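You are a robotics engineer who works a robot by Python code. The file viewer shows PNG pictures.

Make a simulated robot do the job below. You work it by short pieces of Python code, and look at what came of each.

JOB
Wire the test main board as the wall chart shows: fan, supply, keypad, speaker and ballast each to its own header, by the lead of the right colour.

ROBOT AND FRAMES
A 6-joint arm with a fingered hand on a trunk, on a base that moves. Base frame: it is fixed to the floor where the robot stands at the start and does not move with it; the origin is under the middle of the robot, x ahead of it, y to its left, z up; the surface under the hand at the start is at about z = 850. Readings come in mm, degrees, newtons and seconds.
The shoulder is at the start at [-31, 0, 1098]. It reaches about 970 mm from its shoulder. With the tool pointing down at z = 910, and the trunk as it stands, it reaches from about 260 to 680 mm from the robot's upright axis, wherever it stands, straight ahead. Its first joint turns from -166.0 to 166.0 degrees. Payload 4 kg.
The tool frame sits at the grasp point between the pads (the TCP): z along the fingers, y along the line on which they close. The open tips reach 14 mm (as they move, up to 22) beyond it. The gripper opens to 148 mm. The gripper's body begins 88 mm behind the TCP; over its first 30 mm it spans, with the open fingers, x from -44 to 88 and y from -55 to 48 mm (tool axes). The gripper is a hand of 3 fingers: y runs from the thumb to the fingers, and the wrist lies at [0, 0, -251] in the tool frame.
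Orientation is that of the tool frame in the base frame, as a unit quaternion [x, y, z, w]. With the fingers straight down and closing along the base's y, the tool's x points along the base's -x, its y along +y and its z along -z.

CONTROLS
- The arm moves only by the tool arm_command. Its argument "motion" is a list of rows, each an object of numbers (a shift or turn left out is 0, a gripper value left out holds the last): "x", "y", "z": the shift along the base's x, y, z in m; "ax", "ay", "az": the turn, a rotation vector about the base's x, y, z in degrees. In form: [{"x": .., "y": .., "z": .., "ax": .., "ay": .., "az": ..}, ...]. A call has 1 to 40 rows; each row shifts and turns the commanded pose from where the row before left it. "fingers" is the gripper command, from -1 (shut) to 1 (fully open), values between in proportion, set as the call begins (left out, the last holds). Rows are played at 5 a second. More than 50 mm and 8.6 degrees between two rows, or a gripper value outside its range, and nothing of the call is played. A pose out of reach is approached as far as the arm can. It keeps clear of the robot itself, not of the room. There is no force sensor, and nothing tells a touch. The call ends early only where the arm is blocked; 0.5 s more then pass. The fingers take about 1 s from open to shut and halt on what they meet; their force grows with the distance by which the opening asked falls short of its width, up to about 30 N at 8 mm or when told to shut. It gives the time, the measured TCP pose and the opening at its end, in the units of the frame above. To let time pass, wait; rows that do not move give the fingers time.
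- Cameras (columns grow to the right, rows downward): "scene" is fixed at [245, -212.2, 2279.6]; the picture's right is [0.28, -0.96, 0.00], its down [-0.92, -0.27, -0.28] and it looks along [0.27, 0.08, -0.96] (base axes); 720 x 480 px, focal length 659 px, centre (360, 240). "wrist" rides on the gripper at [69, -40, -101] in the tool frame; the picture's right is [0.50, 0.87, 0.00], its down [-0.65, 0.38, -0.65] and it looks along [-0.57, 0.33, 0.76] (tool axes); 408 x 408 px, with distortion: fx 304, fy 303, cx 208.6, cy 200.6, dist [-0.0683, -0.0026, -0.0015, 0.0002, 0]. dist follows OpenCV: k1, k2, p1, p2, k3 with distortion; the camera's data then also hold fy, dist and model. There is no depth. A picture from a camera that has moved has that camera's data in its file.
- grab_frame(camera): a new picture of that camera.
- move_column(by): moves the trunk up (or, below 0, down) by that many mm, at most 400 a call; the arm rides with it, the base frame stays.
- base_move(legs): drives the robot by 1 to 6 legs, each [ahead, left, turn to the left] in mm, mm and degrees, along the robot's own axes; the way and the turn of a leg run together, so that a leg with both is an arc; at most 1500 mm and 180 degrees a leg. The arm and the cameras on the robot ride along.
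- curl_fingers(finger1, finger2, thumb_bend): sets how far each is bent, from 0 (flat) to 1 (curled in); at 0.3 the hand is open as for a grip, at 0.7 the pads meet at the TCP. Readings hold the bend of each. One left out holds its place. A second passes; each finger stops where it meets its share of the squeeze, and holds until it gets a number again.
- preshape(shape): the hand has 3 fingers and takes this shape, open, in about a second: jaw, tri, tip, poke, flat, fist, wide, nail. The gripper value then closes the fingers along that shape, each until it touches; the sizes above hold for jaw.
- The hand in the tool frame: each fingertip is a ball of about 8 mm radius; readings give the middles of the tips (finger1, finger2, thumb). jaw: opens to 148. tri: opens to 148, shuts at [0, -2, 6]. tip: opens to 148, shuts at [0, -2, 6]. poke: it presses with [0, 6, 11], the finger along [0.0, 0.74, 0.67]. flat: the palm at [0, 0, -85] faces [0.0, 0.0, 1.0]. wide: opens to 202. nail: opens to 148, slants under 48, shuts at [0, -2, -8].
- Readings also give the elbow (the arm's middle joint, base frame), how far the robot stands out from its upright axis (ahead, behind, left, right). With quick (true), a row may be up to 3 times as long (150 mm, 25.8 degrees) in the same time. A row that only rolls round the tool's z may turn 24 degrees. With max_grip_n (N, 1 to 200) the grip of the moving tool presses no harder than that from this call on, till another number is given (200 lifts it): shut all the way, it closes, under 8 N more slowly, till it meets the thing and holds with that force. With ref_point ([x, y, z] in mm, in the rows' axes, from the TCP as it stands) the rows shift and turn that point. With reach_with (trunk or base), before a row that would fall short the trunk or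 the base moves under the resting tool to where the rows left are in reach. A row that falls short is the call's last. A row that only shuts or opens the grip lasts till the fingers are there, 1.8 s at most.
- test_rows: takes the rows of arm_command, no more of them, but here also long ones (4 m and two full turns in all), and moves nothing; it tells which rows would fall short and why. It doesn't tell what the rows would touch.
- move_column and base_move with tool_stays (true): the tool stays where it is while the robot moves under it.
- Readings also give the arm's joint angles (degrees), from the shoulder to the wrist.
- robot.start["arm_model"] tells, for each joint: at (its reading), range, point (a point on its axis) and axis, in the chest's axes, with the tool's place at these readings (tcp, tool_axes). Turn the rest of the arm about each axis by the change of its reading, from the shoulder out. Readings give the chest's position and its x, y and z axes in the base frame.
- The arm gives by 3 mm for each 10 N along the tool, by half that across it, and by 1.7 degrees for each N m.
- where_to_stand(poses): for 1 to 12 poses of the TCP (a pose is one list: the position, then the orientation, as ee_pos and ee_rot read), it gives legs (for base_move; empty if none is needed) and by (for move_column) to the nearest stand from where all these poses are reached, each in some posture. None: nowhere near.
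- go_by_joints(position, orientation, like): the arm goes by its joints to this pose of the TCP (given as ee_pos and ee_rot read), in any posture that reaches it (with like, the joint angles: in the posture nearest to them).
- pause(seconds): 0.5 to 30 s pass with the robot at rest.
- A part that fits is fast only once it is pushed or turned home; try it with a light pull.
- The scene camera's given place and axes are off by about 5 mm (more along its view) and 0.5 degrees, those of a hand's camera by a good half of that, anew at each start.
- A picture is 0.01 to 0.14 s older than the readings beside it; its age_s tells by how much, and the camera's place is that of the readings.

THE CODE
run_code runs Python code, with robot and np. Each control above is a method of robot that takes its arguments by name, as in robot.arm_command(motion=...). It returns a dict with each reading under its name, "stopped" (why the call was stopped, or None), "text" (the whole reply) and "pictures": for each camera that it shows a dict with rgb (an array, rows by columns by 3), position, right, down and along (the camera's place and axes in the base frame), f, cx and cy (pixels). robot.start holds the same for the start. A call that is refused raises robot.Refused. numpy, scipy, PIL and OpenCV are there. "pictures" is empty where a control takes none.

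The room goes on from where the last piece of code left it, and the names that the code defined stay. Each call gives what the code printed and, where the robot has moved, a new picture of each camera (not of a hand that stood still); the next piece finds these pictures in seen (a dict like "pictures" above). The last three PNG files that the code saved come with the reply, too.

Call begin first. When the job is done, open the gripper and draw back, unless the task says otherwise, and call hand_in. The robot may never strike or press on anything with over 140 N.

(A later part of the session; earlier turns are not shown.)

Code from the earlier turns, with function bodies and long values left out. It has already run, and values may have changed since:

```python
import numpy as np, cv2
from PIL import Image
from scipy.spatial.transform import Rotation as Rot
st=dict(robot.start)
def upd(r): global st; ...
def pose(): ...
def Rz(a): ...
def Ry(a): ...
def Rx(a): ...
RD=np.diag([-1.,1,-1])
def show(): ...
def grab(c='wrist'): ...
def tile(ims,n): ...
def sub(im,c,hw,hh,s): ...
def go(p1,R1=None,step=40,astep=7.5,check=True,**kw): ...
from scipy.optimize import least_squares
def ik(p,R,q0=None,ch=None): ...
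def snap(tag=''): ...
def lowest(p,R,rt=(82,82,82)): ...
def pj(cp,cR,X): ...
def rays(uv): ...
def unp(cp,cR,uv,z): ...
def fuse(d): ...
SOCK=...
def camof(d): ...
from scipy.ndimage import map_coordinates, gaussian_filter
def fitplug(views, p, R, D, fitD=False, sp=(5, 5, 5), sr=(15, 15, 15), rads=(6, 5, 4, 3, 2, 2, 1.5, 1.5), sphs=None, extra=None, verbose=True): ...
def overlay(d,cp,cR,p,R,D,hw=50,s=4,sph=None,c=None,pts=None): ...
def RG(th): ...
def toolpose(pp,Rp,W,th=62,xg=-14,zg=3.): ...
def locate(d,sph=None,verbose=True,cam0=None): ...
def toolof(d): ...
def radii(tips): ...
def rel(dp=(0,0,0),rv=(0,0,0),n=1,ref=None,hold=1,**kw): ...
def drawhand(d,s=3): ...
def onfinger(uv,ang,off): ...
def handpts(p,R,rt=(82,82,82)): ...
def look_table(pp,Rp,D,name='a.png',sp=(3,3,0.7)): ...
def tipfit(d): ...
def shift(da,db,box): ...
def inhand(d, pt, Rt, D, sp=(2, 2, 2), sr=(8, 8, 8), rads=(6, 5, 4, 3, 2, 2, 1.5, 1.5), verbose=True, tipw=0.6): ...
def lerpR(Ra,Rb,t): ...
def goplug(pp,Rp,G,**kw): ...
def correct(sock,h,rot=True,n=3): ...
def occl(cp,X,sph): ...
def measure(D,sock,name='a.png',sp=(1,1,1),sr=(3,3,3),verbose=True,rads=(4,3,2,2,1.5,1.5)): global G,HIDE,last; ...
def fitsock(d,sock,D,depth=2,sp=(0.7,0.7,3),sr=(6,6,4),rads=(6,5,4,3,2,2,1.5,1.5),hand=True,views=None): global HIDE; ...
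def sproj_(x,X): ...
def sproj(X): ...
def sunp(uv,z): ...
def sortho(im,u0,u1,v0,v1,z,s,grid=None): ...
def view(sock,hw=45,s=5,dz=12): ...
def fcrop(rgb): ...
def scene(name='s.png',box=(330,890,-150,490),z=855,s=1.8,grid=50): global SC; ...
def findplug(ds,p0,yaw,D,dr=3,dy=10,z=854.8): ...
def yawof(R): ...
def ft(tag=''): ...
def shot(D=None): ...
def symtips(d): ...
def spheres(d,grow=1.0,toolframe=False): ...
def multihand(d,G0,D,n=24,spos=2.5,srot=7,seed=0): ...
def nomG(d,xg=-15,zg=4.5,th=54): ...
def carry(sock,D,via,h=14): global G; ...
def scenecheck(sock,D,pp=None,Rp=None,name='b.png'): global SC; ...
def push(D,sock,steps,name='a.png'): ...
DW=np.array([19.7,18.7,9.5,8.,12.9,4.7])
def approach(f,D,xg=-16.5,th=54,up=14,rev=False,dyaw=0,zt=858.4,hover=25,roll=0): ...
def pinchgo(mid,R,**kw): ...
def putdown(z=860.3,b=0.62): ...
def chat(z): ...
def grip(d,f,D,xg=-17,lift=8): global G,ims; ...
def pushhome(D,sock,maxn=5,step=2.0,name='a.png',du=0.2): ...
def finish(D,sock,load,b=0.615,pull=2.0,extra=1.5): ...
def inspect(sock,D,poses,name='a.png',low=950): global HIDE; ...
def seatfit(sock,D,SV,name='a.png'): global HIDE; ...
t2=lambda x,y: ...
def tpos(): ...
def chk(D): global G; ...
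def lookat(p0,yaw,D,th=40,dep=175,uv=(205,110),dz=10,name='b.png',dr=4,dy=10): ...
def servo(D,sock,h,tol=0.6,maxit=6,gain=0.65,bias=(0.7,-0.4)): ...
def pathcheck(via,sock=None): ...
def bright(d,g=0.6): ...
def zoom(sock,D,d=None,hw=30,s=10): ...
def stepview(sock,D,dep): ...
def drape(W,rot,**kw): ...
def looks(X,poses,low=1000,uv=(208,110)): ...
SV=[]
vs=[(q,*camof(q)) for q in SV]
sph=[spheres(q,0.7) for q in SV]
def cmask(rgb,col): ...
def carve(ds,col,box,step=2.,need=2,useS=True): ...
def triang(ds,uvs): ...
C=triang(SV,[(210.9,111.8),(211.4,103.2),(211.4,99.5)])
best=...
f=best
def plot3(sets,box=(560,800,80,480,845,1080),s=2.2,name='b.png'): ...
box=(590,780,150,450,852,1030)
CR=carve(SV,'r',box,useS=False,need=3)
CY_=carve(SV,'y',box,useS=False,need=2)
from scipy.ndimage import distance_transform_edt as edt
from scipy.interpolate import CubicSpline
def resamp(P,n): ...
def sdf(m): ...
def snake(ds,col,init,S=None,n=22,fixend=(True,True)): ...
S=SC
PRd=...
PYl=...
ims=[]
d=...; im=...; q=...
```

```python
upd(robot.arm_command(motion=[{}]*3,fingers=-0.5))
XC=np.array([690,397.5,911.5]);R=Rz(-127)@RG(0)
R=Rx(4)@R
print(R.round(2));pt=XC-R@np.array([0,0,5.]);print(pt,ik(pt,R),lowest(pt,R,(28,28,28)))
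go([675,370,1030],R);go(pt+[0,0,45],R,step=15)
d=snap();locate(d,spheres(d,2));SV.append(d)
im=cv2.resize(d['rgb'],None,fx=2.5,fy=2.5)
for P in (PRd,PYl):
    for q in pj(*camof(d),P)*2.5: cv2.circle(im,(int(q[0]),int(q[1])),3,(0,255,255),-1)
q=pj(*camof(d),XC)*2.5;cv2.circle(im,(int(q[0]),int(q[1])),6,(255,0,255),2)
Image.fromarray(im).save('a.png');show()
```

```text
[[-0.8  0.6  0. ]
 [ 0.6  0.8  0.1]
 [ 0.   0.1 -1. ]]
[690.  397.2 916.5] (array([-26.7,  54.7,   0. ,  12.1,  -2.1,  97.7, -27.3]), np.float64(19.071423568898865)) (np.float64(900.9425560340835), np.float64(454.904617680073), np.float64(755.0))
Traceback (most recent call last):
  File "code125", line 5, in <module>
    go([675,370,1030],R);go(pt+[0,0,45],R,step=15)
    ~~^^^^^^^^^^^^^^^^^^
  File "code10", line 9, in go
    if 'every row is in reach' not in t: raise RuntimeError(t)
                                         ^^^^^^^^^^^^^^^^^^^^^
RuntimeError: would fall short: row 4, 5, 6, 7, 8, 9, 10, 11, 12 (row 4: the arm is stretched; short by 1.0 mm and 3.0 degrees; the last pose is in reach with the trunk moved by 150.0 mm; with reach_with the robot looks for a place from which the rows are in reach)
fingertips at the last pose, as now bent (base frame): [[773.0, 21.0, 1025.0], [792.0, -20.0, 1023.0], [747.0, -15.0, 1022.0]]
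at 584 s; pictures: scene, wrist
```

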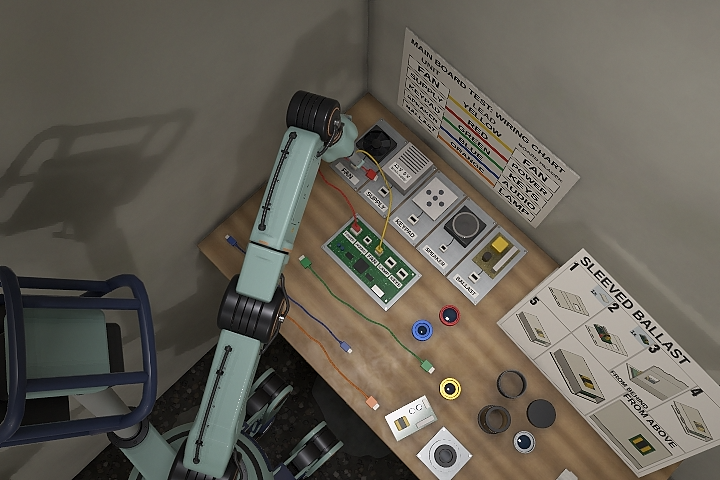

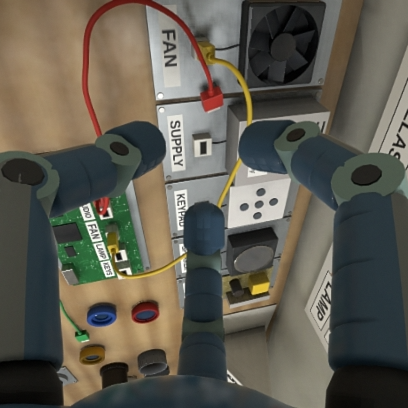

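```python
def frame(z,x):
    z=np.array(z,float);z/=np.linalg.norm(z);x=np.array(x,float);x=x-z*(x@z);x/=np.linalg.norm(x);return np.stack([x,np.cross(z,x),z],1)
R=frame([0.2,0.33,-0.92],[-0.8,0.55,0.2]);print(R.round(2))
pt=XC-R@np.array([0,0,5.]);print(pt,ik(pt,R),lowest(pt,R,(28,28,28)),ik(pt+[-10,-20,110],R))
go(pt+[-15,-25,110],R);go(pt-R[:,2]*45,R,step=15)
d=snap();locate(d,spheres(d,2));SV.append(d)
def drawc(d,Ps,X=None,s=2.5):
    im=cv2.resize(d['rgb'],None,fx=s,fy=s,interpolation=cv2.INTER_CUBIC);cp,cR=camof(d)
    for P in Ps:
        P=P[((P-cp)@cR[:,2])>10]
        for q in np.atleast_2d(pj(cp,cR,P))*s:
            if abs(q).max()<3000: cv2.circle(im,(int(q[0]),int(q[1])),3,(0,255,255),-1)
    if X is not None: q=pj(cp,cR,X)*s;cv2.circle(im,(int(q[0]),int(q[1])),6,(255,0,255),2)
    return im
Image.fromarray(drawc(d,(PRd,PYl),XC)).save('a.png');show()
```

```text
[[-0.8  0.6  0.2]
 [ 0.6  0.7  0.3]
 [ 0.1  0.4 -0.9]]
[689.  395.8 916.1] (array([-22.8,  33.5,   0. ,  55.3,   9.8,  61.4, -33. ]), np.float64(2.858966525406392e-13)) (np.float64(891.8421217595057), np.float64(442.0308086594797), np.float64(744.2870012826946)) (array([-22.3,  31.1,   0. ,  41.4,   9.1,  77.6, -30.7]), np.float64(8.183719563078927e-12))
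locate: n 37 in 35 med 0.08 corr [1.24, 0.84, -0.12, 0.03, -0.02, 0.07] sd [0.22, 0.2, 0.3]
pos [677.4 381.8 956.2] x [-0.783, 0.62, 0.051] y [0.589, 0.712, 0.382] z [0.2, 0.329, -0.923] w 37.6 bend [0.6, 0.6, 0.6]
  q [-22.5, 30.0, 0.0, 55.0, 9.4, 65.3, -32.4] out [667.0, 317.0, 357.0, 260.0] elbow [ 309.4  169.4 1189.7]
at 589 s; pictures: scene, wrist, a.png
```

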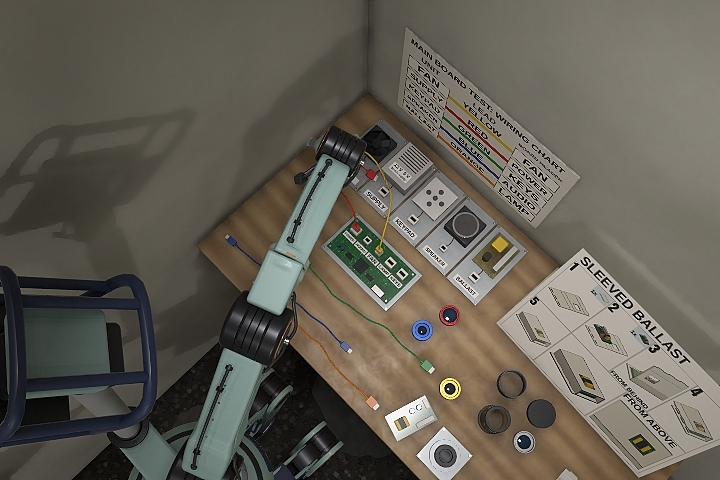

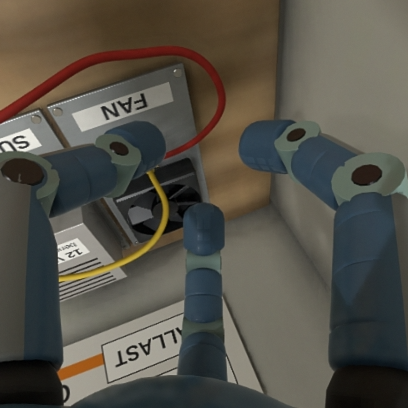

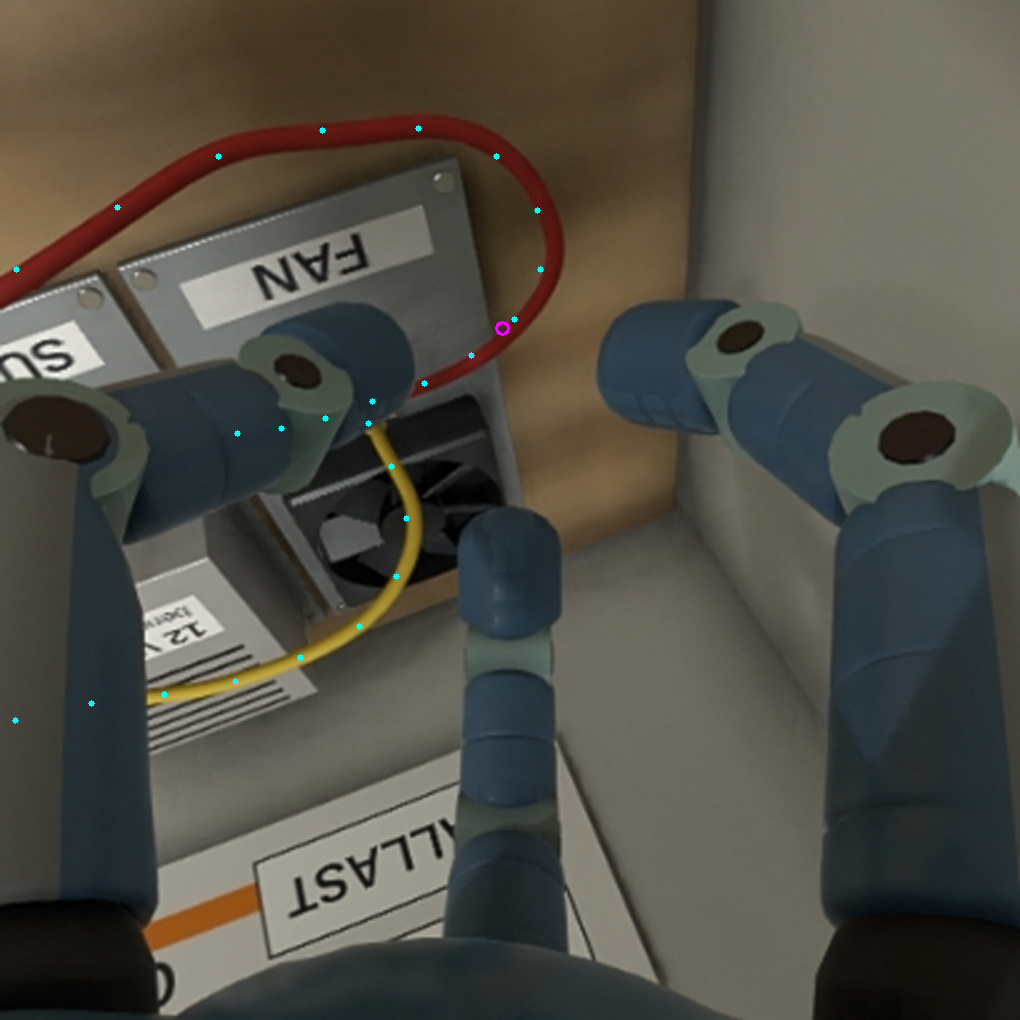

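```python
PRd=snake(SV,'r',PRd,SC,n=30)
i=np.argmin(np.linalg.norm(PRd-XC,axis=1));XC=PRd[i];print(XC)
pt=XC-R@np.array([0,-1,3.]);go(pt,R,step=10)
print(((PRd-pt)@R)[i-4:i+5].round(1).tolist())
d=snap();Zs=[d['rgb']]
upd(robot.arm_command(motion=[{}]*8,fingers=-1,max_grip_n=8));ft();print(st['fingertips'])
d=snap();Zs.append(d['rgb']);Image.fromarray(cv2.resize(tile(Zs,2),None,fx=2,fy=2,interpolation=cv2.INTER_CUBIC)).save('a.png')
```

```text
r len 326.0
[691.4 397.2 911.2]
[[36.0, -16.1, -11.9], [29.9, -7.9, -7.5], [21.2, -2.4, -3.6], [10.8, -0.4, -0.1], [0.0, -1.0, 3.0], [-10.7, -3.7, 5.7], [-21.0, -8.0, 7.9], [-31.0, -13.4, 9.8], [-40.4, -19.6, 11.7]]
 tips [[4.0, 3.8, 6.8], [-6.0, 3.7, 7.1]] sep 10.0 [0.71, 0.7, 0.7] z 915.2
[[4.0, 3.8, 6.8], [-6.0, 3.7, 7.1], [0.3, -4.2, 6.9]]
at 593 s; pictures: scene, wrist, a.png
```

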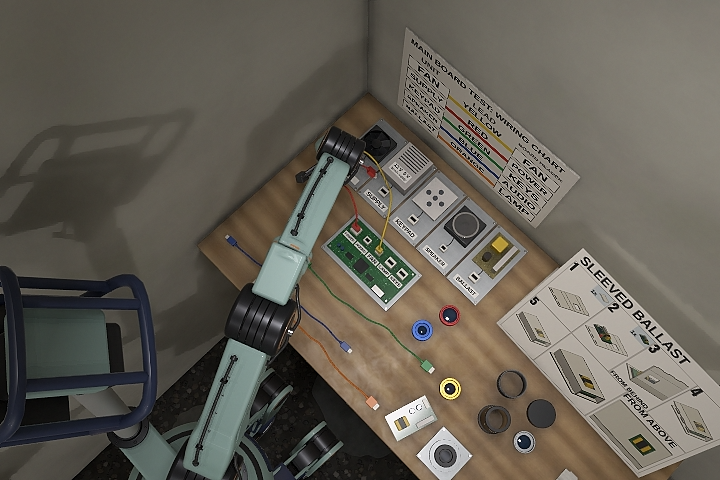

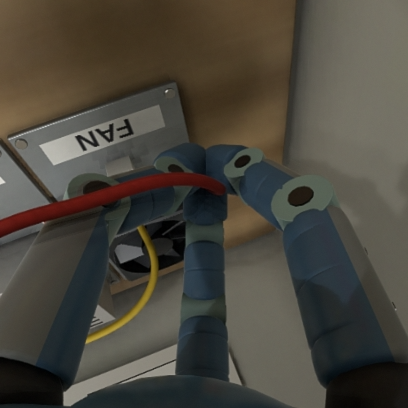

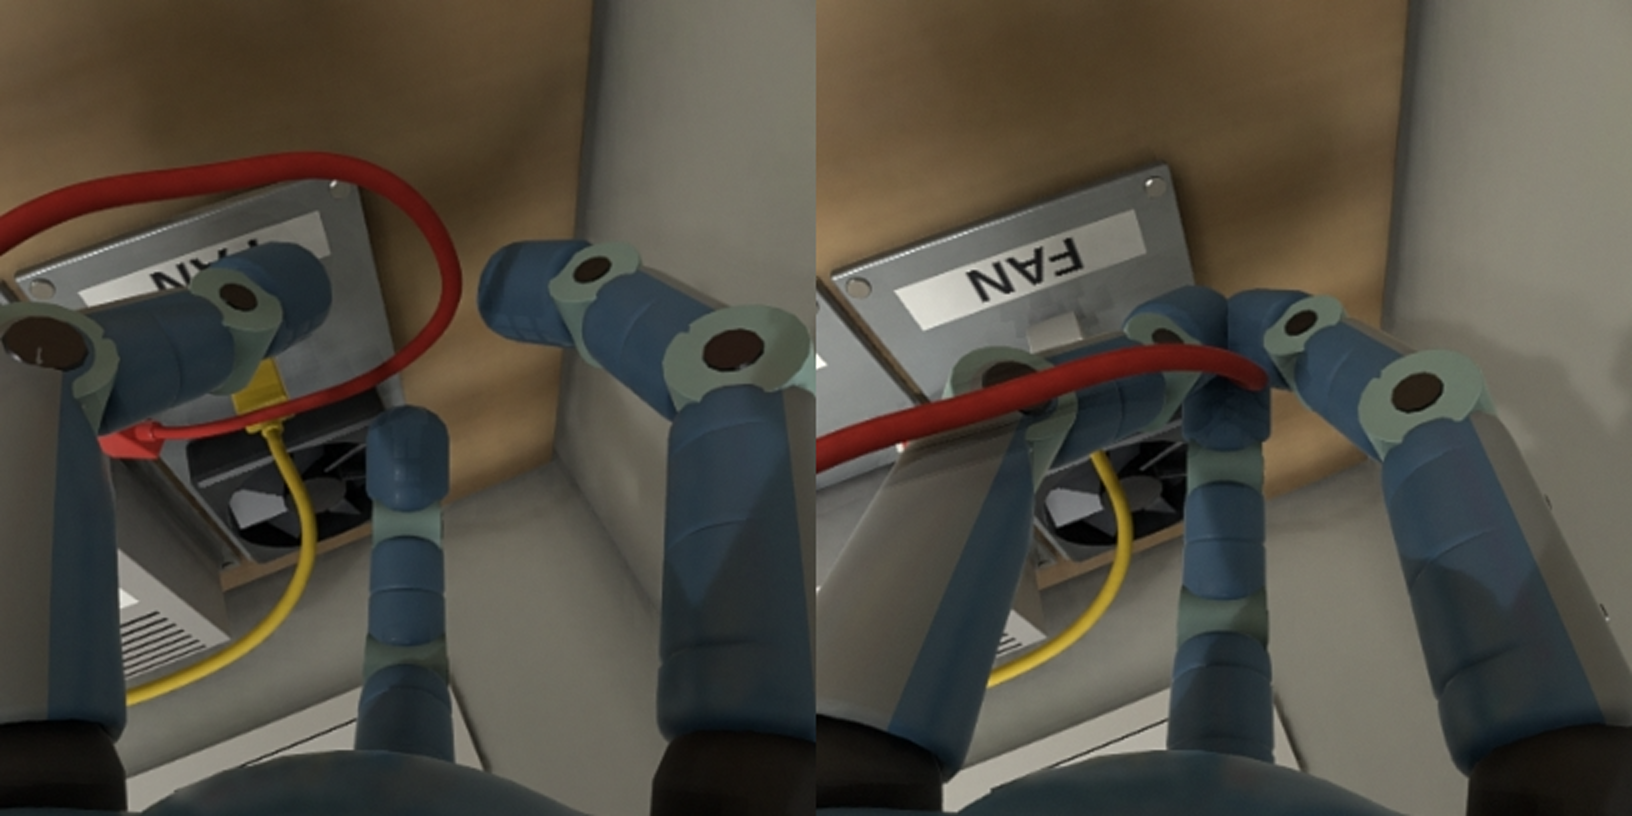

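```python
Zs=[];Ss=[]
def both(c=(360,185),hw=50):
    Zs.append(snap()['rgb']);Ss.append(sub(grab('scene')['rgb'],c,hw,hw,4.08))
rel([-10,-3,15],n=3);both()
rel([-30,-5,0],n=4);both()
rel([-35,0,0],n=4);both()
Image.fromarray(tile(Zs+[cv2.resize(s,(408,408)) for s in Ss],3)).save('a.png')
```

```text
at 597 s; pictures: scene, wrist, a.png
```

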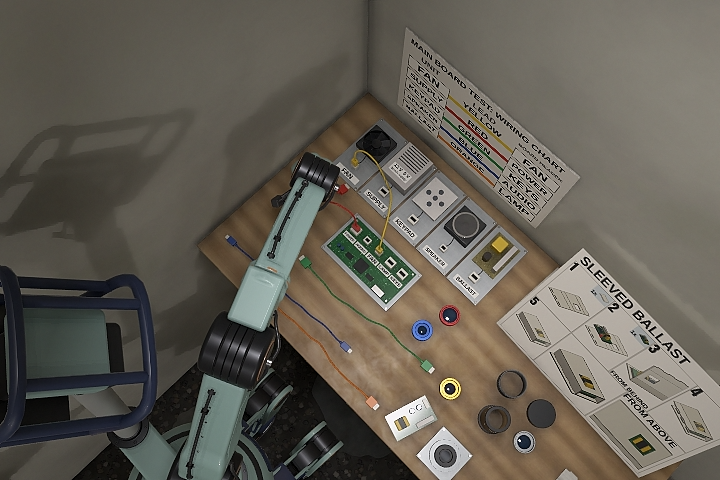

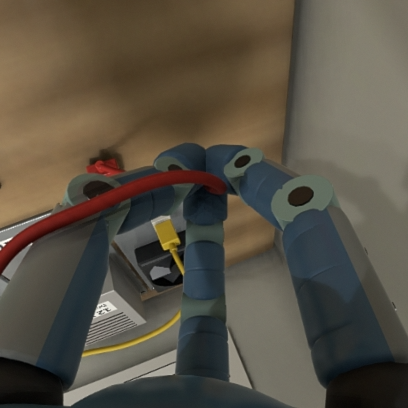

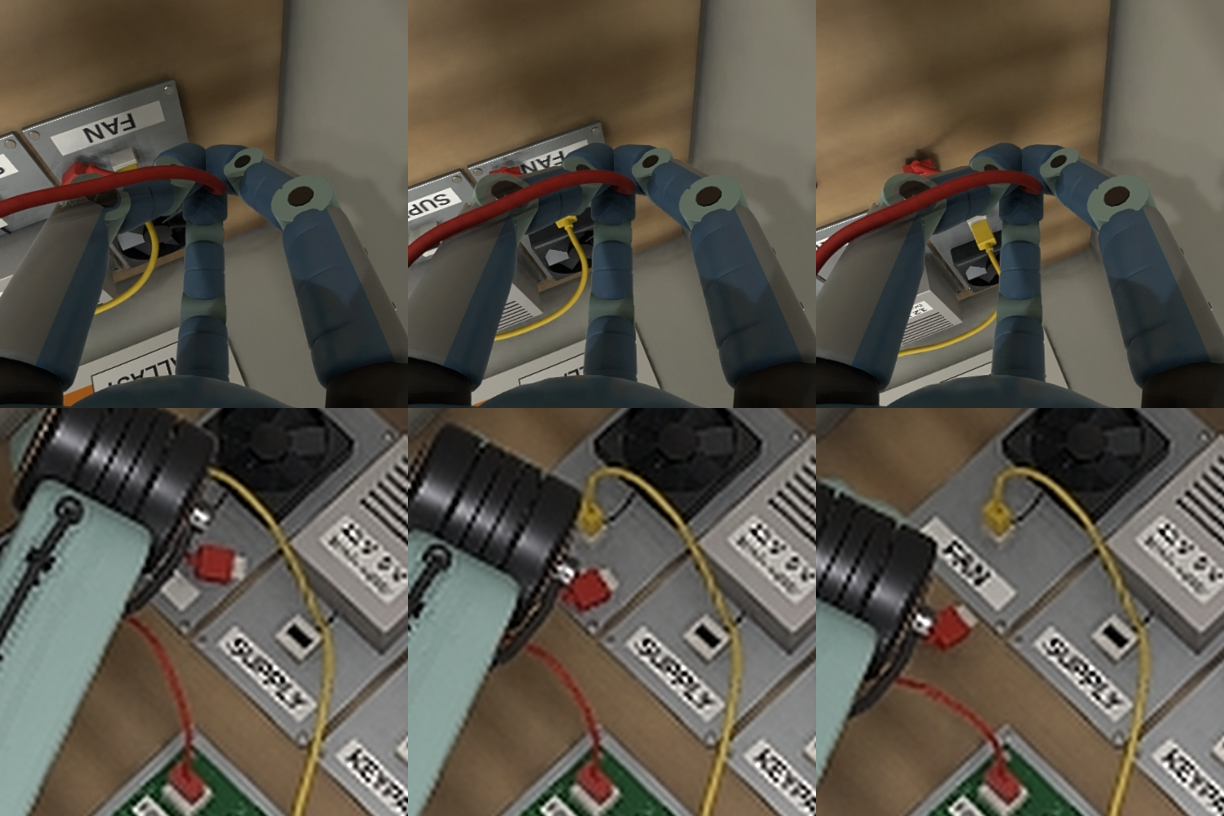

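```python
Zs=[];Ss=[]
rel([-45,-5,0],n=5);rel([6,0,-6],n=2);both((335,205))
upd(robot.arm_command(motion=[{}]*5,fingers=-0.45));both((335,205))
p,R=pose();rel(-R[:,2]*35,n=4);both((335,205))
Image.fromarray(tile(Zs+[cv2.resize(s,(408,408)) for s in Ss],3)).save('a.png')
```

```text
at 602 s; pictures: scene, wrist, a.png
```

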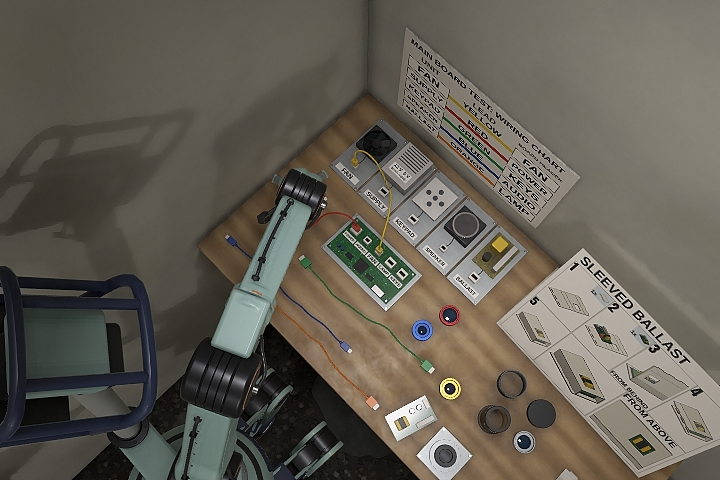

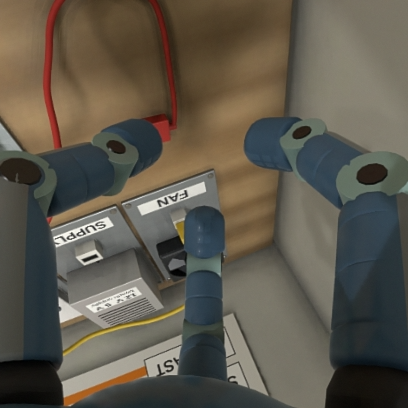

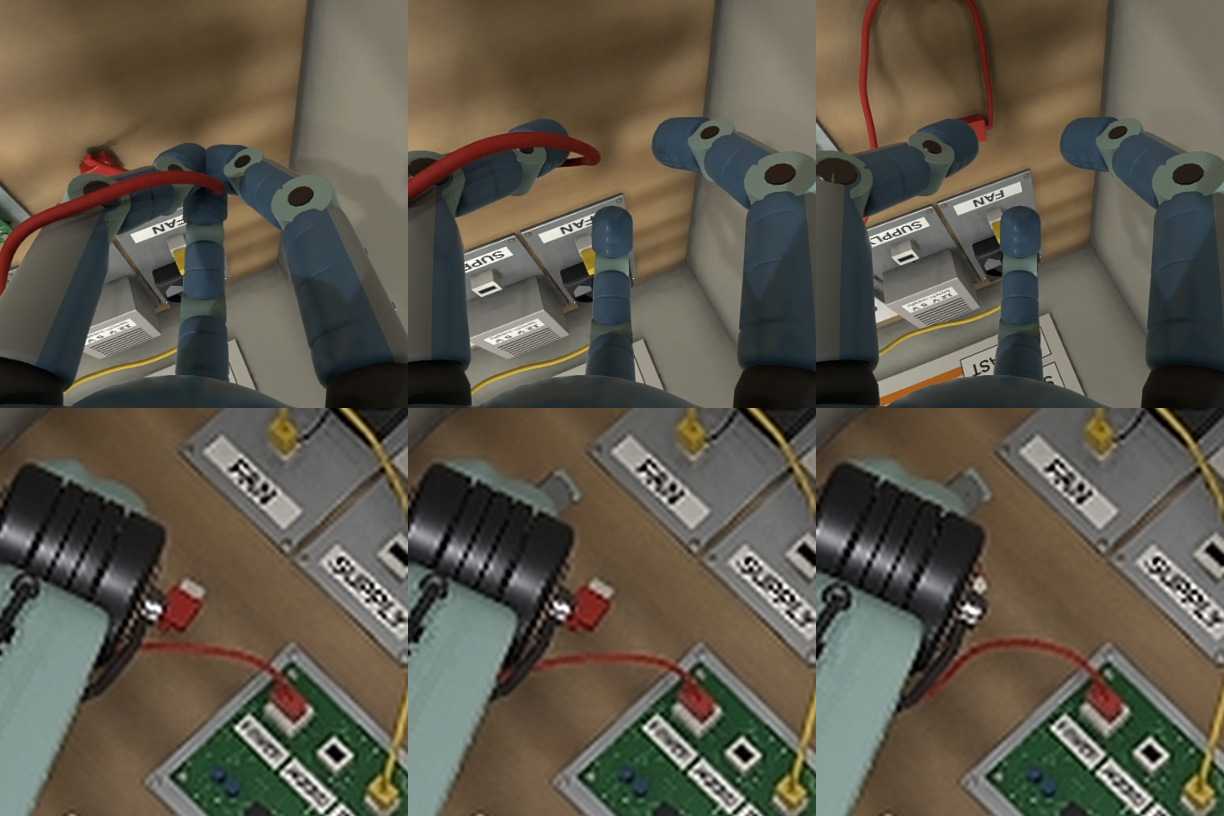

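```python
rel([0,0,60],n=3)
PS=looks([610,345,865],[(-20,-25,215),(-60,-25,215),(-110,-15,215)],low=975)
SV=[]
for p,R in PS:
    go(p,R);d=snap();locate(d,spheres(d,2));SV.append(d)
Image.fromarray(tile([cv2.resize(q['rgb'][:230],None,fx=2.2,fy=2.2,interpolation=cv2.INTER_CUBIC) for q in SV],2)).save('a.png')
go([480,170,1060],Ry(-20)@Rz(-90)@RD)
scene('b.png',box=(420,790,130,490),s=2.6)
```

```text
[ 492.  338. 1008.] [981. 403. 552.] [-43.  -2.   0. 100. -30.  56. -16.] 295
[ 498.  370. 1011.] [979. 443. 551.] [-46.   2.   0.  95. -31.  59.  26.] 295
[ 567.  379. 1009.] [983. 477. 619.] [-37.  16.   0.  71. -17.  71.  60.] 265
locate: n 88 in 84 med 0.11 corr [-0.87, -0.25, -0.03, -0.01, 0.02, 0.01] sd [0.33, 0.28, 0.37]
locate: n 25 in 24 med 0.11 corr [-0.42, 0.26, 0.19, -0.0, -0.04, -0.02] sd [0.36, 0.45, 0.45]
locate: n 184 in 180 med 0.09 corr [0.19, 0.7, -0.11, -0.06, 0.09, 0.18] sd [0.25, 0.17, 0.23]
at 610 s; pictures: scene, wrist, a.png, b.png
```

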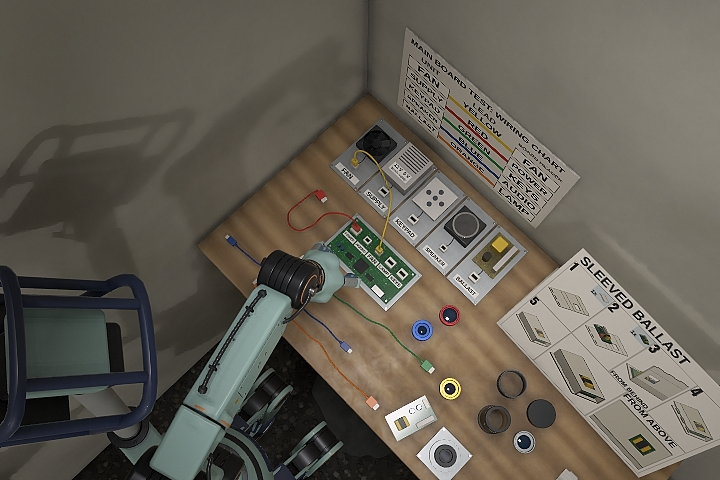

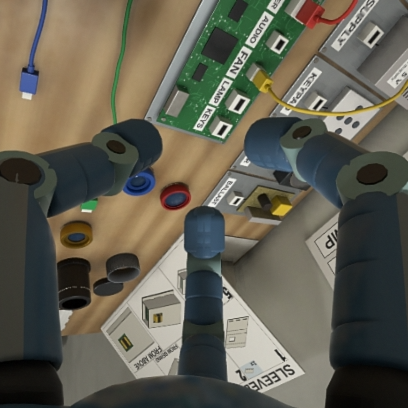

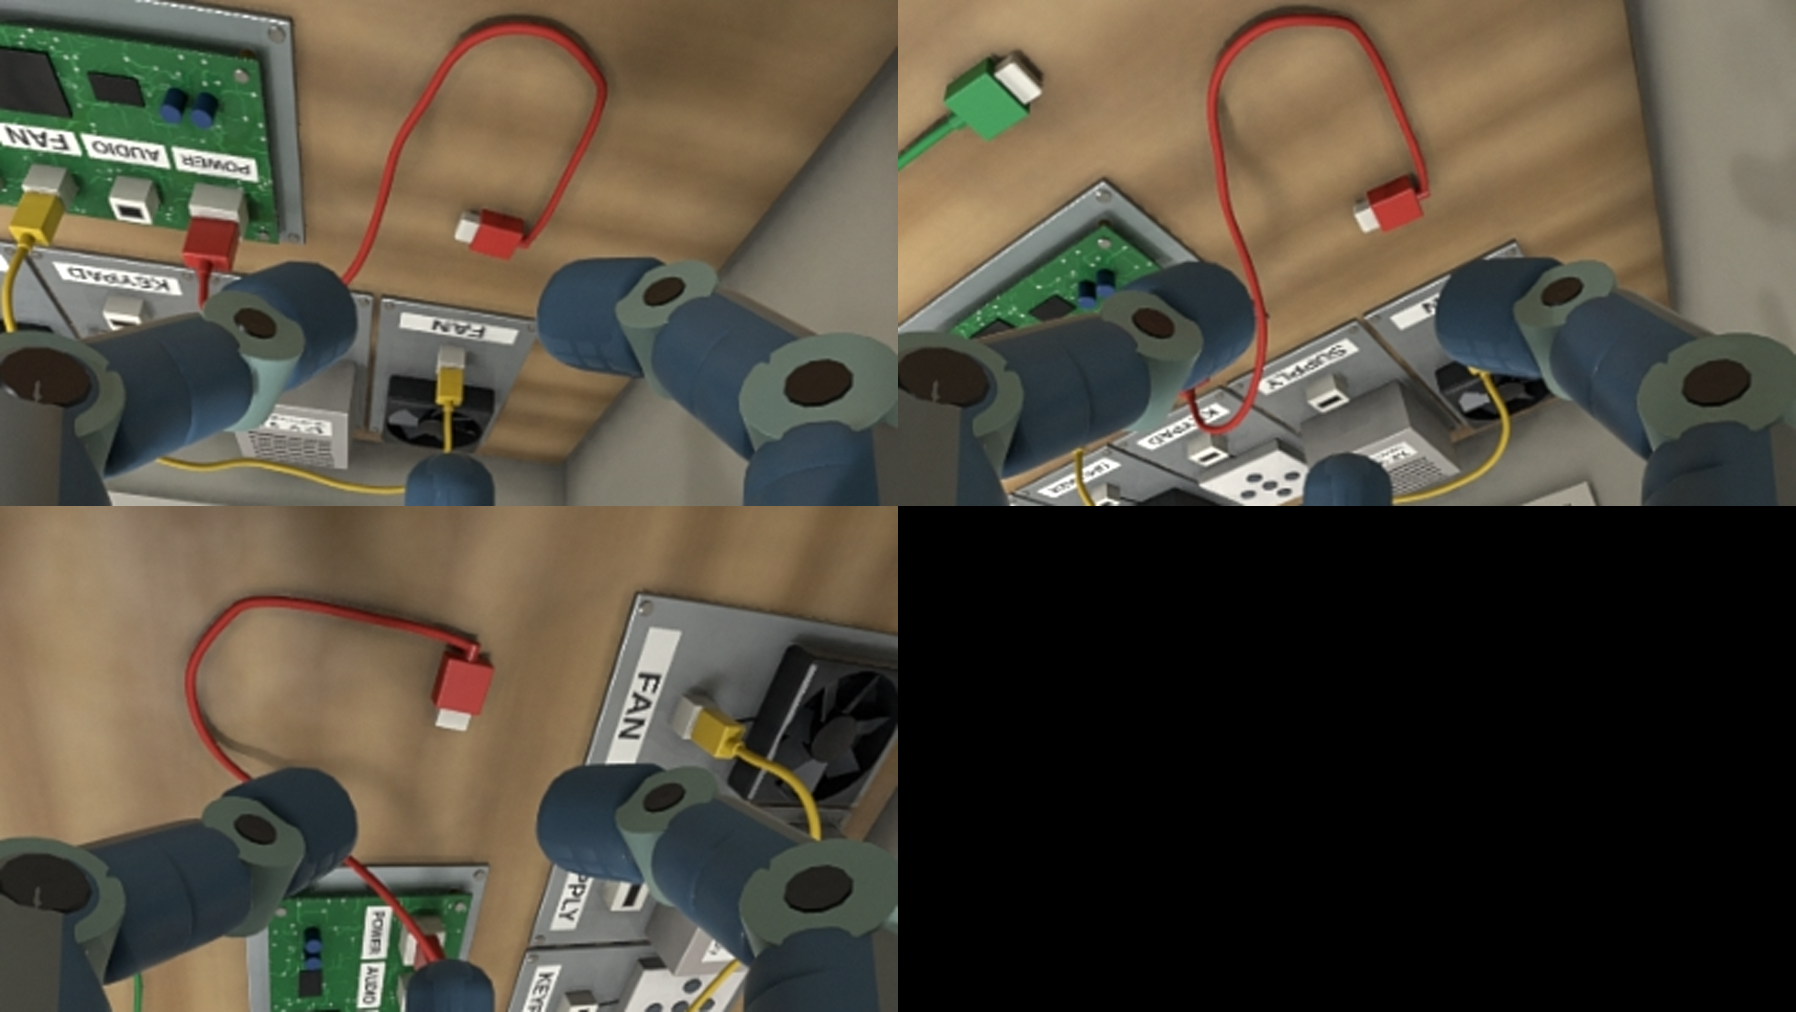

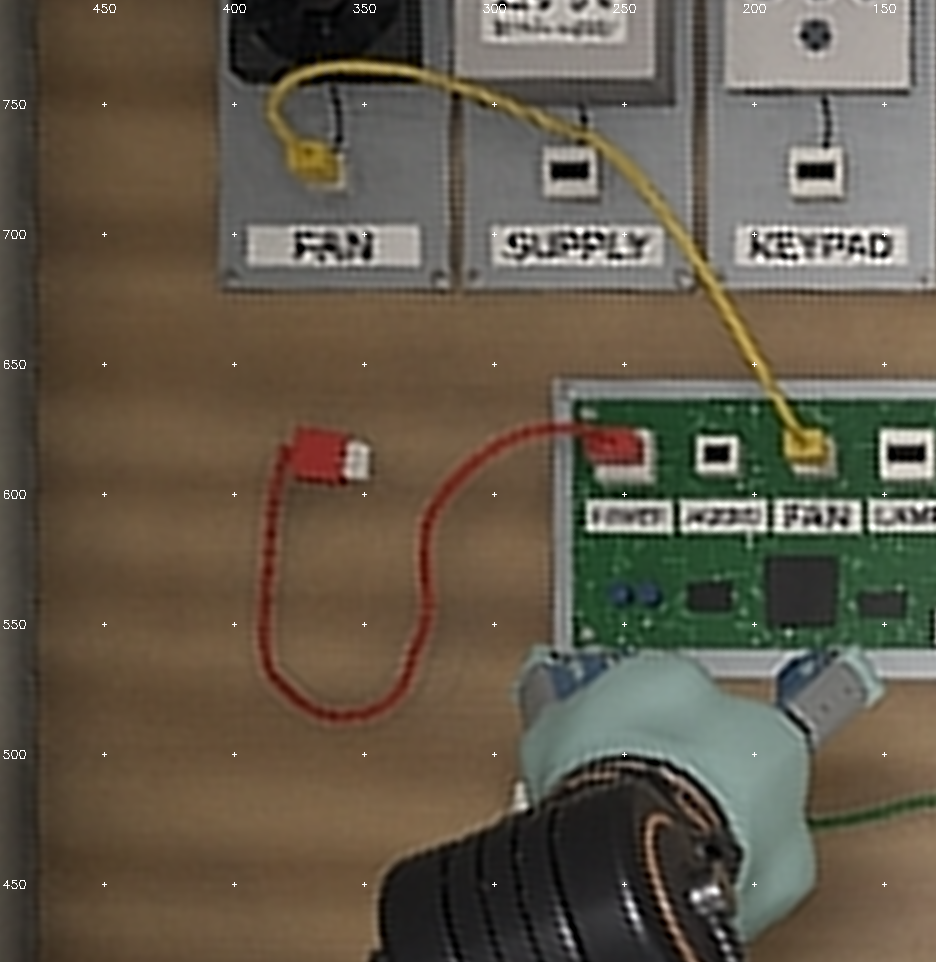

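```python
f=findplug(SV,[614,356],-99,DW);FR=f
for th,rev,roll in ((12,False,0),(0,False,0),(0,False,-12),(0,False,12),(12,True,0)):
    Rp=Rz(yawof(f[1]));R=Rz(180 if rev else 0)@Rp@Rx(roll)@RG(th);pt=f[0]+Rp@[-13,0,4]-R@[0,12,6]
    q,e=ik(pt,R,[-25,25,0,70,0,70,-60]);print(th,rev,roll,q.round(),round(e,1),np.round(lowest(pt,R,(24,24,24))),R[:,2].round(2))
for P,yw in (([610,345],-10),([610,345],-20),([610,345],0),([480,360],170),([470,340],-170)):
    pt,Rt=toolpose(np.r_[P,854.8],Rz(yw),DW[1],54,-17)
    for q0 in ([-25,25,0,70,0,70,-60],[-45,0,0,110,-60,40,-100]):
        q,e=ik(pt,Rt,q0);print(P,yw,q.round(),round(e,1),np.round(lowest(pt,Rt,(24,24,24))))
```

```text
found [613.1 356.3 854.8] [-96.9  -0.1   1. ] score 200
12 False 0 [-32.  41.   0.  49. -16.  87. -50.] 0.0 [851. 476. 685.] [-0.  -0.2 -1. ]
0 False 0 [-28.  33.   0.  62.  -6.  74. -54.] 0.0 [851. 422. 678.] [ 0.  0. -1.]
0 False -12 [-25.  44.   0.  41.   1.  93. -58.] 0.0 [846. 416. 731.] [-0.2  0.  -1. ]
0 False 12 [-31.  26.   0.  76. -16.  58. -46.] 0.0 [846. 429. 661.] [ 0.2 -0.  -1. ]
12 True 0 [ -35.   17.    0.  110.  -56.   17. -172.] 174.1 [851. 433. 707.] [ 0.   0.2 -1. ]
[610, 345] -10 [-42.  18.   0. 112. -95.  46. -55.] 0.0 [848. 448. 621.]
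[610, 345] -10 [-42.  18.   0. 112. -95.  46. -55.] 0.0 [848. 448. 621.]
[610, 345] -20 [-45.  22.   0. 105. -85.  54. -56.] 0.0 [848. 485. 621.]
[610, 345] -20 [-45.  22.   0. 105. -85.  54. -56.] 0.0 [848. 485. 621.]
[610, 345] 0 [ -39.   14.    0.  117. -107.   37.  -52.] 0.0 [848. 410. 621.]
[610, 345] 0 [ -39.   14.    0.  117. -107.   37.  -52.] 0.0 [848. 410. 621.]
[480, 360] 170 [-21.  47.   0.  50.  24. 115.  34.] 15.1 [848. 435. 761.]
[480, 360] 170 [ -21.   47.    0.   50. -156. -115. -146.] 15.2 [848. 435. 761.]
[470, 340] -170 [-25.  45.   0.  55.  10. 115.  19.] 38.9 [848. 443. 751.]
[470, 340] -170 [-25.  45.   0.  55.  10. 115.  19.] 38.9 [848. 443. 751.]
at 610 s; pictures: none, as the robot has not moved
```

```python
R=Rz(yawof(f[1]))@RG(6)
go([590,340,1010],R)
robot.arm_command(motion=[{}],max_grip_n=200)
d,f=approach(f,DW,xg=-11.5,th=6)
```

```text
fit: n 83 score 66.4 med 0.18 sd [0.31, 0.1, 0.53, 0.85, 0.9, 0.65]
plug [612.6 356.  854.8] -97.1 tips [[-12.6, -19.9, 19.6], [-13.0, 20.5, 21.1]] z 875.2 move [ -0.4  -1.2 -12.8]
fit: n 87 score 70.8 med 0.16 sd [0.3, 0.11, 0.47, 0.81, 0.87, 0.6]
plug [612.8 356.2 855.1] -97.0 tips [[-10.1, -19.9, 7.6], [-10.5, 20.5, 9.0]] z 863.5 move [-0.1  1.3 -5.1]
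fit: n 89 score 72.4 med 0.17 sd [0.3, 0.1, 0.45, 0.8, 0.86, 0.59]
plug [613.1 356.4 854.9] -96.9 tips [[-11.3, -19.2, 4.8], [-10.8, 22.3, 4.4]] z 859.6 move [-1.5  0.7 -1.2]
at 619 s; pictures: scene, wrist, a.png
```

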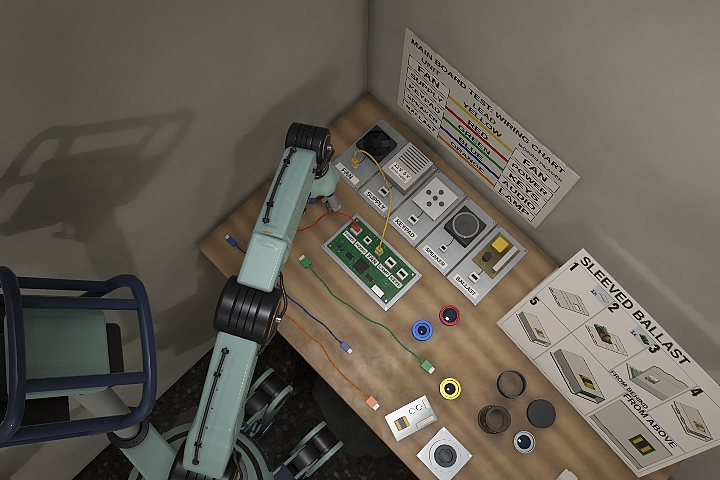

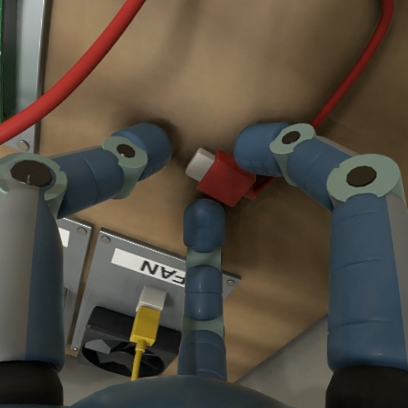

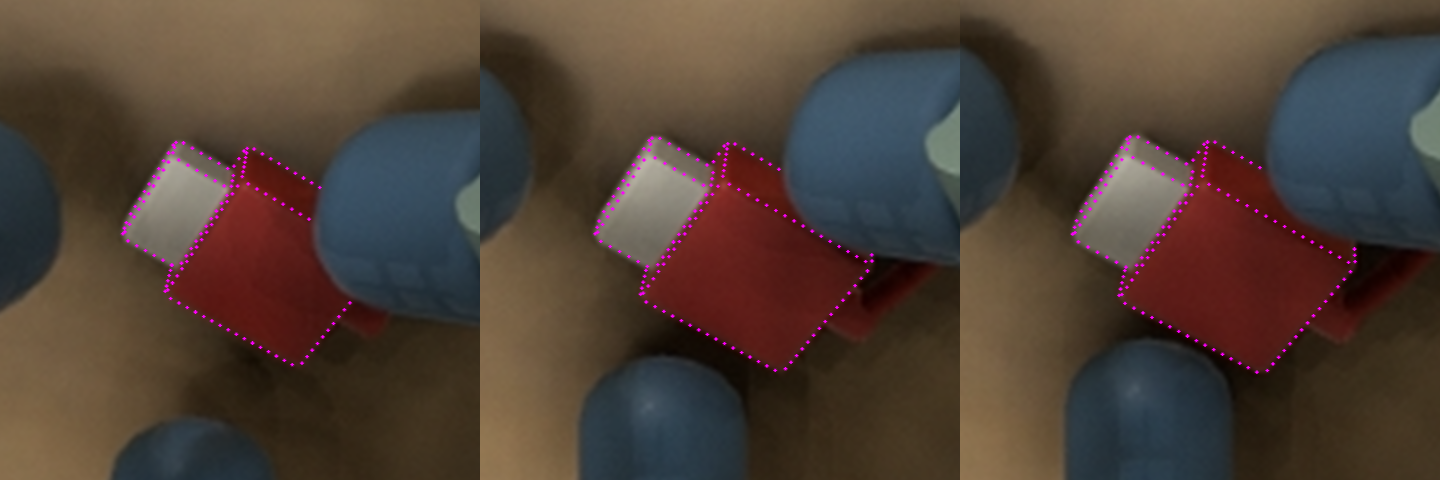

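```python
rel([-1.2,1.0,-2.2],hold=2);Zs=[]
upd(robot.curl_fingers(finger1=0.675,finger2=0.675));ft('pinch');Zs.append(snap()['rgb'])
rel([0,0,8],n=3,hold=2);ft();Zs.append(snap()['rgb'])
p,R=pose();m=np.array(st['fingertips'])[:2].mean(0);mid=p+R@m
pinchgo([612,358,mid[2]],Rz(92)@R,step=10,astep=5);ft();Zs.append(snap()['rgb'])
Image.fromarray(tile(Zs,3)).save('a.png');show()
```

```text
pinch tips [[14.2, 8.9, 6.5], [-16.1, 7.5, 7.3]] sep 30.3 [0.65, 0.64, 0.62] z 867.5
 tips [[15.0, 17.6, 7.0], [-14.7, 7.2, 8.1]] sep 31.5 [0.62, 0.65, 0.62] z 869.2
 tips [[15.4, 16.4, 8.2], [-14.6, 1.8, 8.7]] sep 33.4 [0.62, 0.65, 0.62] z 870.2
pos [624.7 355.7 870.2] x [-0.087, -0.996, -0.004] y [-0.991, 0.087, -0.104] z [0.104, -0.005, -0.995] w 27.7 bend [0.62, 0.65, 0.62]
  q [-28.4, 30.8, 0.0, 65.8, -9.9, 67.4, -143.9] out [616.0, 317.0, 357.0, 260.0] elbow [ 301.3  189.4 1188.1]
at 627 s; pictures: scene, wrist, a.png
```

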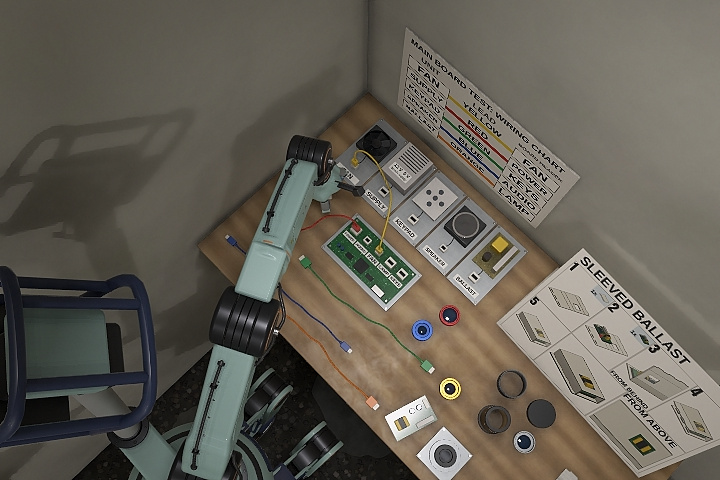

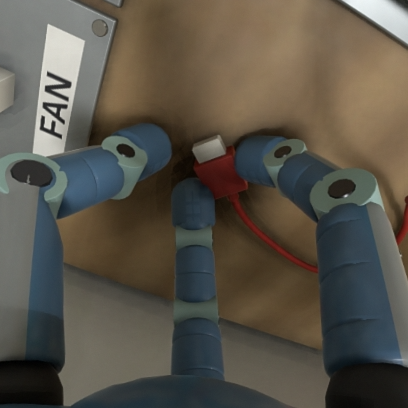

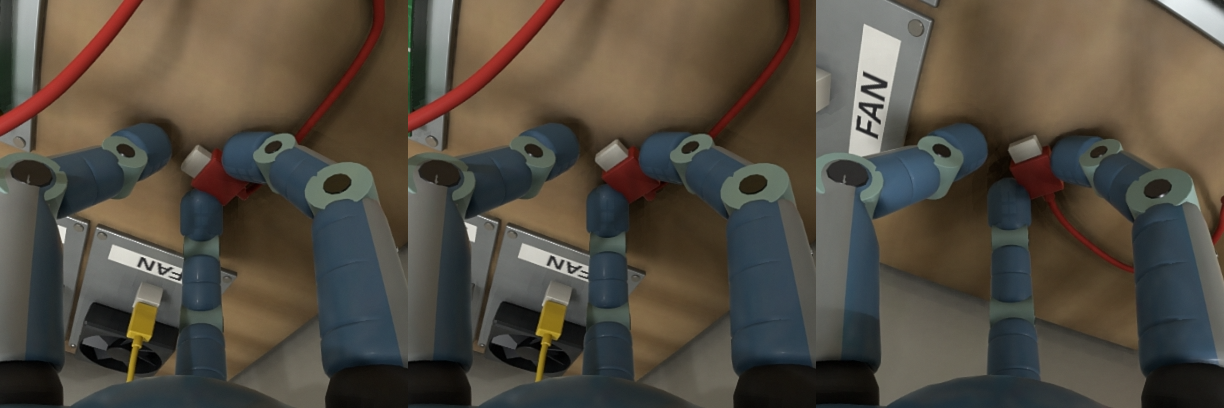

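```python
d=snap();fuse(d);print(tipfit(d))
upd(robot.curl_fingers(finger1=0.6,finger2=0.6));ft('open');Zs=[snap()['rgb']]
rel([0,0,25],n=4);Zs.append(snap()['rgb'])
rel([-10,0,35],n=4);d=snap();Zs.append(d['rgb'])
Image.fromarray(tile(Zs,3)).save('a.png')
```

```text
[[607.8 342.8 860.5]
 [624.9 371.4 861.6]
 [648.5 355.  866.9]]
open tips [[22.2, 12.7, 6.4], [-22.6, 12.5, 6.3]] sep 44.8 [0.6, 0.6, 0.62] z 870.4
at 631 s; pictures: scene, wrist, a.png
```

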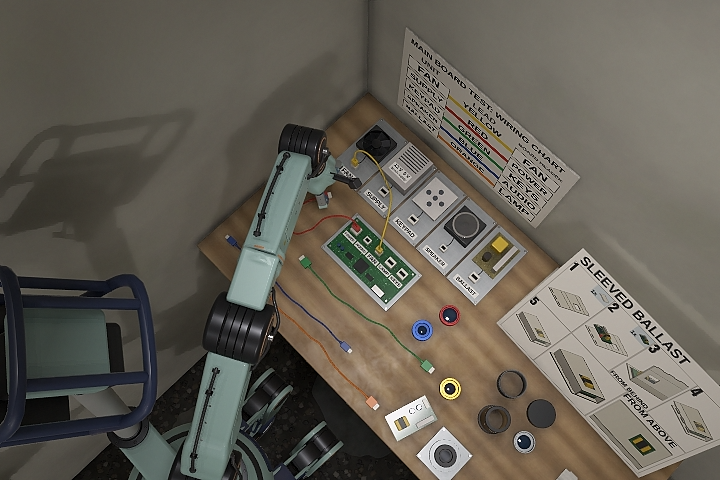

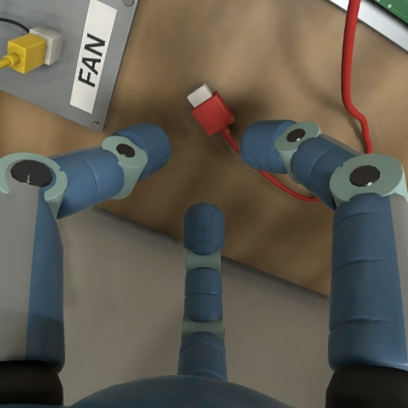

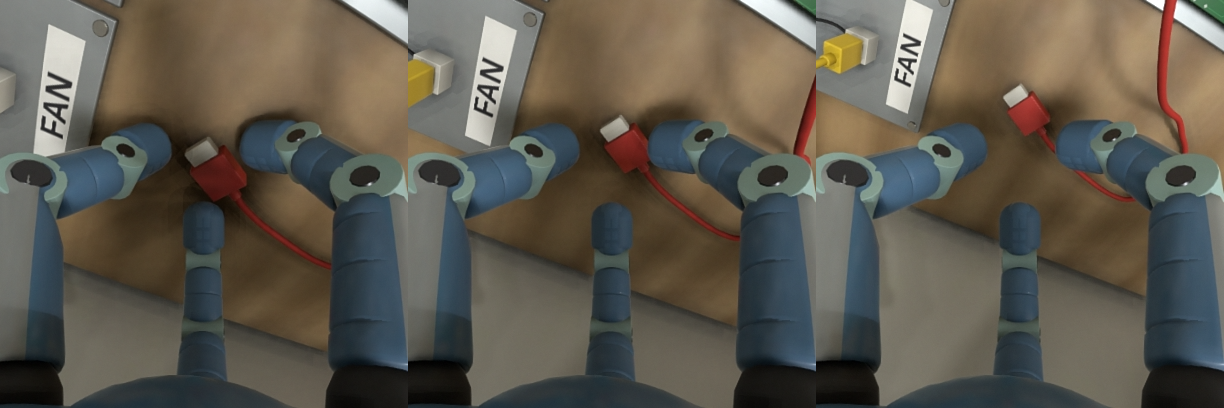

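```python
fuse(d);c=unp(*camof(d),[[204,101]],855.);print(c)
f=findplug([d],c[:2],-35,DW,dy=12);FR=f
Image.fromarray(overlay(d,*camof(d),f[0],f[1],DW,50,6)).save('a.png')
for dy in (0,10,15):
    pt,Rt=toolpose(f[0],Rz(yawof(f[1])+dy),DW[1],54,-17);q,e=ik(pt,Rt,[-45,0,0,110,-60,40,-100]);print(dy,q.round(),round(e,1),np.round(lowest(pt,Rt,(24,24,24))))
```

```text
[625.7 353.6 855. ]
found [626.3 353.7 854.4] [-29.4   0.7   1.1] score 73
0 [-45.  28.   0.  93. -77.  62. -59.] 0.0 [847. 526. 637.]
10 [-44.  24.   0. 101. -85.  54. -58.] 0.0 [847. 492. 637.]
15 [-43.  22.   0. 105. -89.  49. -58.] 0.0 [847. 473. 637.]
at 631 s; pictures: a.png
```

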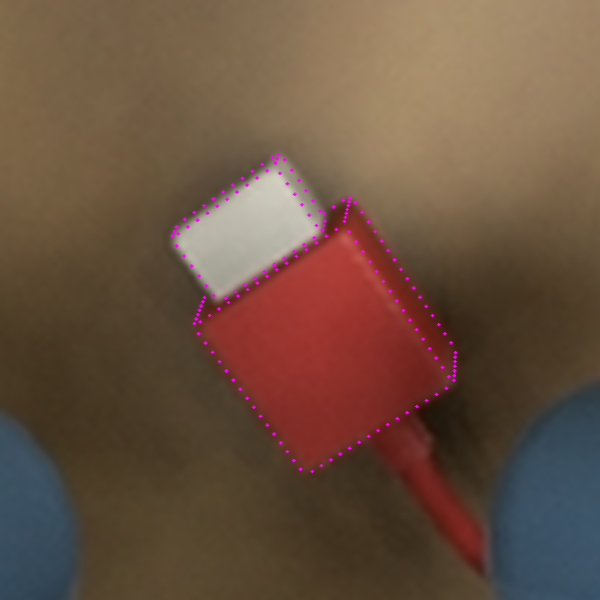

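```python
d,f=approach(f,DW,xg=-14,th=6,hover=15)
mid=tipfit(d)[:2].mean(0);want=f[0]+Rz(yawof(f[1]))@[-14,0,0];want[2]=857.8;e=want-mid;e[:2]*=0.7
rel(e,hold=2);Zs=[]
upd(robot.curl_fingers(finger1=0.68,finger2=0.68));ft('pinch');Zs.append(snap()['rgb'])
rel([0,0,9],n=3,hold=2);ft();Zs.append(snap()['rgb'])
p,R=pose();m=np.array(st['fingertips'])[:2].mean(0);mid=p+R@m;print(mid)
pinchgo([632,352,mid[2]],Rz(38)@R,step=10,astep=5);ft();d=snap();Zs.append(d['rgb']);fuse(d);print(tipfit(d))
Image.fromarray(tile(Zs,3)).save('a.png');show()
```

```text
fit: n 79 score 63.2 med 0.13 sd [0.1, 0.31, 0.53, 0.9, 0.87, 0.65]
plug [625.6 354.  855. ] -29.3 tips [[-14.9, -22.1, 17.8], [-14.4, 19.8, 17.8]] z 872.8 move [  1.1   0.8 -10.4]
fit: n 84 score 66.5 med 0.17 sd [0.09, 0.3, 0.47, 0.86, 0.85, 0.62]
plug [625.5 354.5 855.3] -29.4 tips [[-14.1, -20.6, 7.5], [-13.7, 21.3, 7.5]] z 862.9 move [-0.2 -0.2 -4.5]
fit: n 83 score 66.7 med 0.17 sd [0.09, 0.31, 0.47, 0.85, 0.84, 0.6]
plug [625.8 353.5 855.3] -29.5 tips [[-14.0, -18.4, 4.3], [-14.2, 22.0, 4.4]] z 859.7 move [-0.8 -1.5 -1.3]
pinch tips [[15.8, 8.5, 8.0], [-16.8, 8.8, 8.2]] sep 32.6 [0.64, 0.63, 0.62] z 867.7
 tips [[16.8, 8.9, 10.9], [-15.2, 7.0, 11.4]] sep 32.1 [0.62, 0.63, 0.62] z 872.7
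[616.1 357.  860.8]
 tips [[17.7, 9.4, 12.0], [-14.3, 4.9, 10.6]] sep 32.3 [0.62, 0.64, 0.62] z 872.7
[[632.9 335.1 859.6]
 [632.2 367.3 861.5]
 [661.9 357.8 868.9]]
pos [638.5 353.3 872.7] x [0.154, -0.988, -0.001] y [-0.983, -0.153, -0.1] z [0.099, 0.016, -0.995] w 22.5 bend [0.62, 0.64, 0.62]
  q [-26.9, 32.6, 0.0, 62.1, -7.9, 68.6, -160.2] out [630.0, 317.0, 357.0, 260.0] elbow [ 309.2  190.  1181.8]
at 641 s; pictures: scene, wrist, a.png
```

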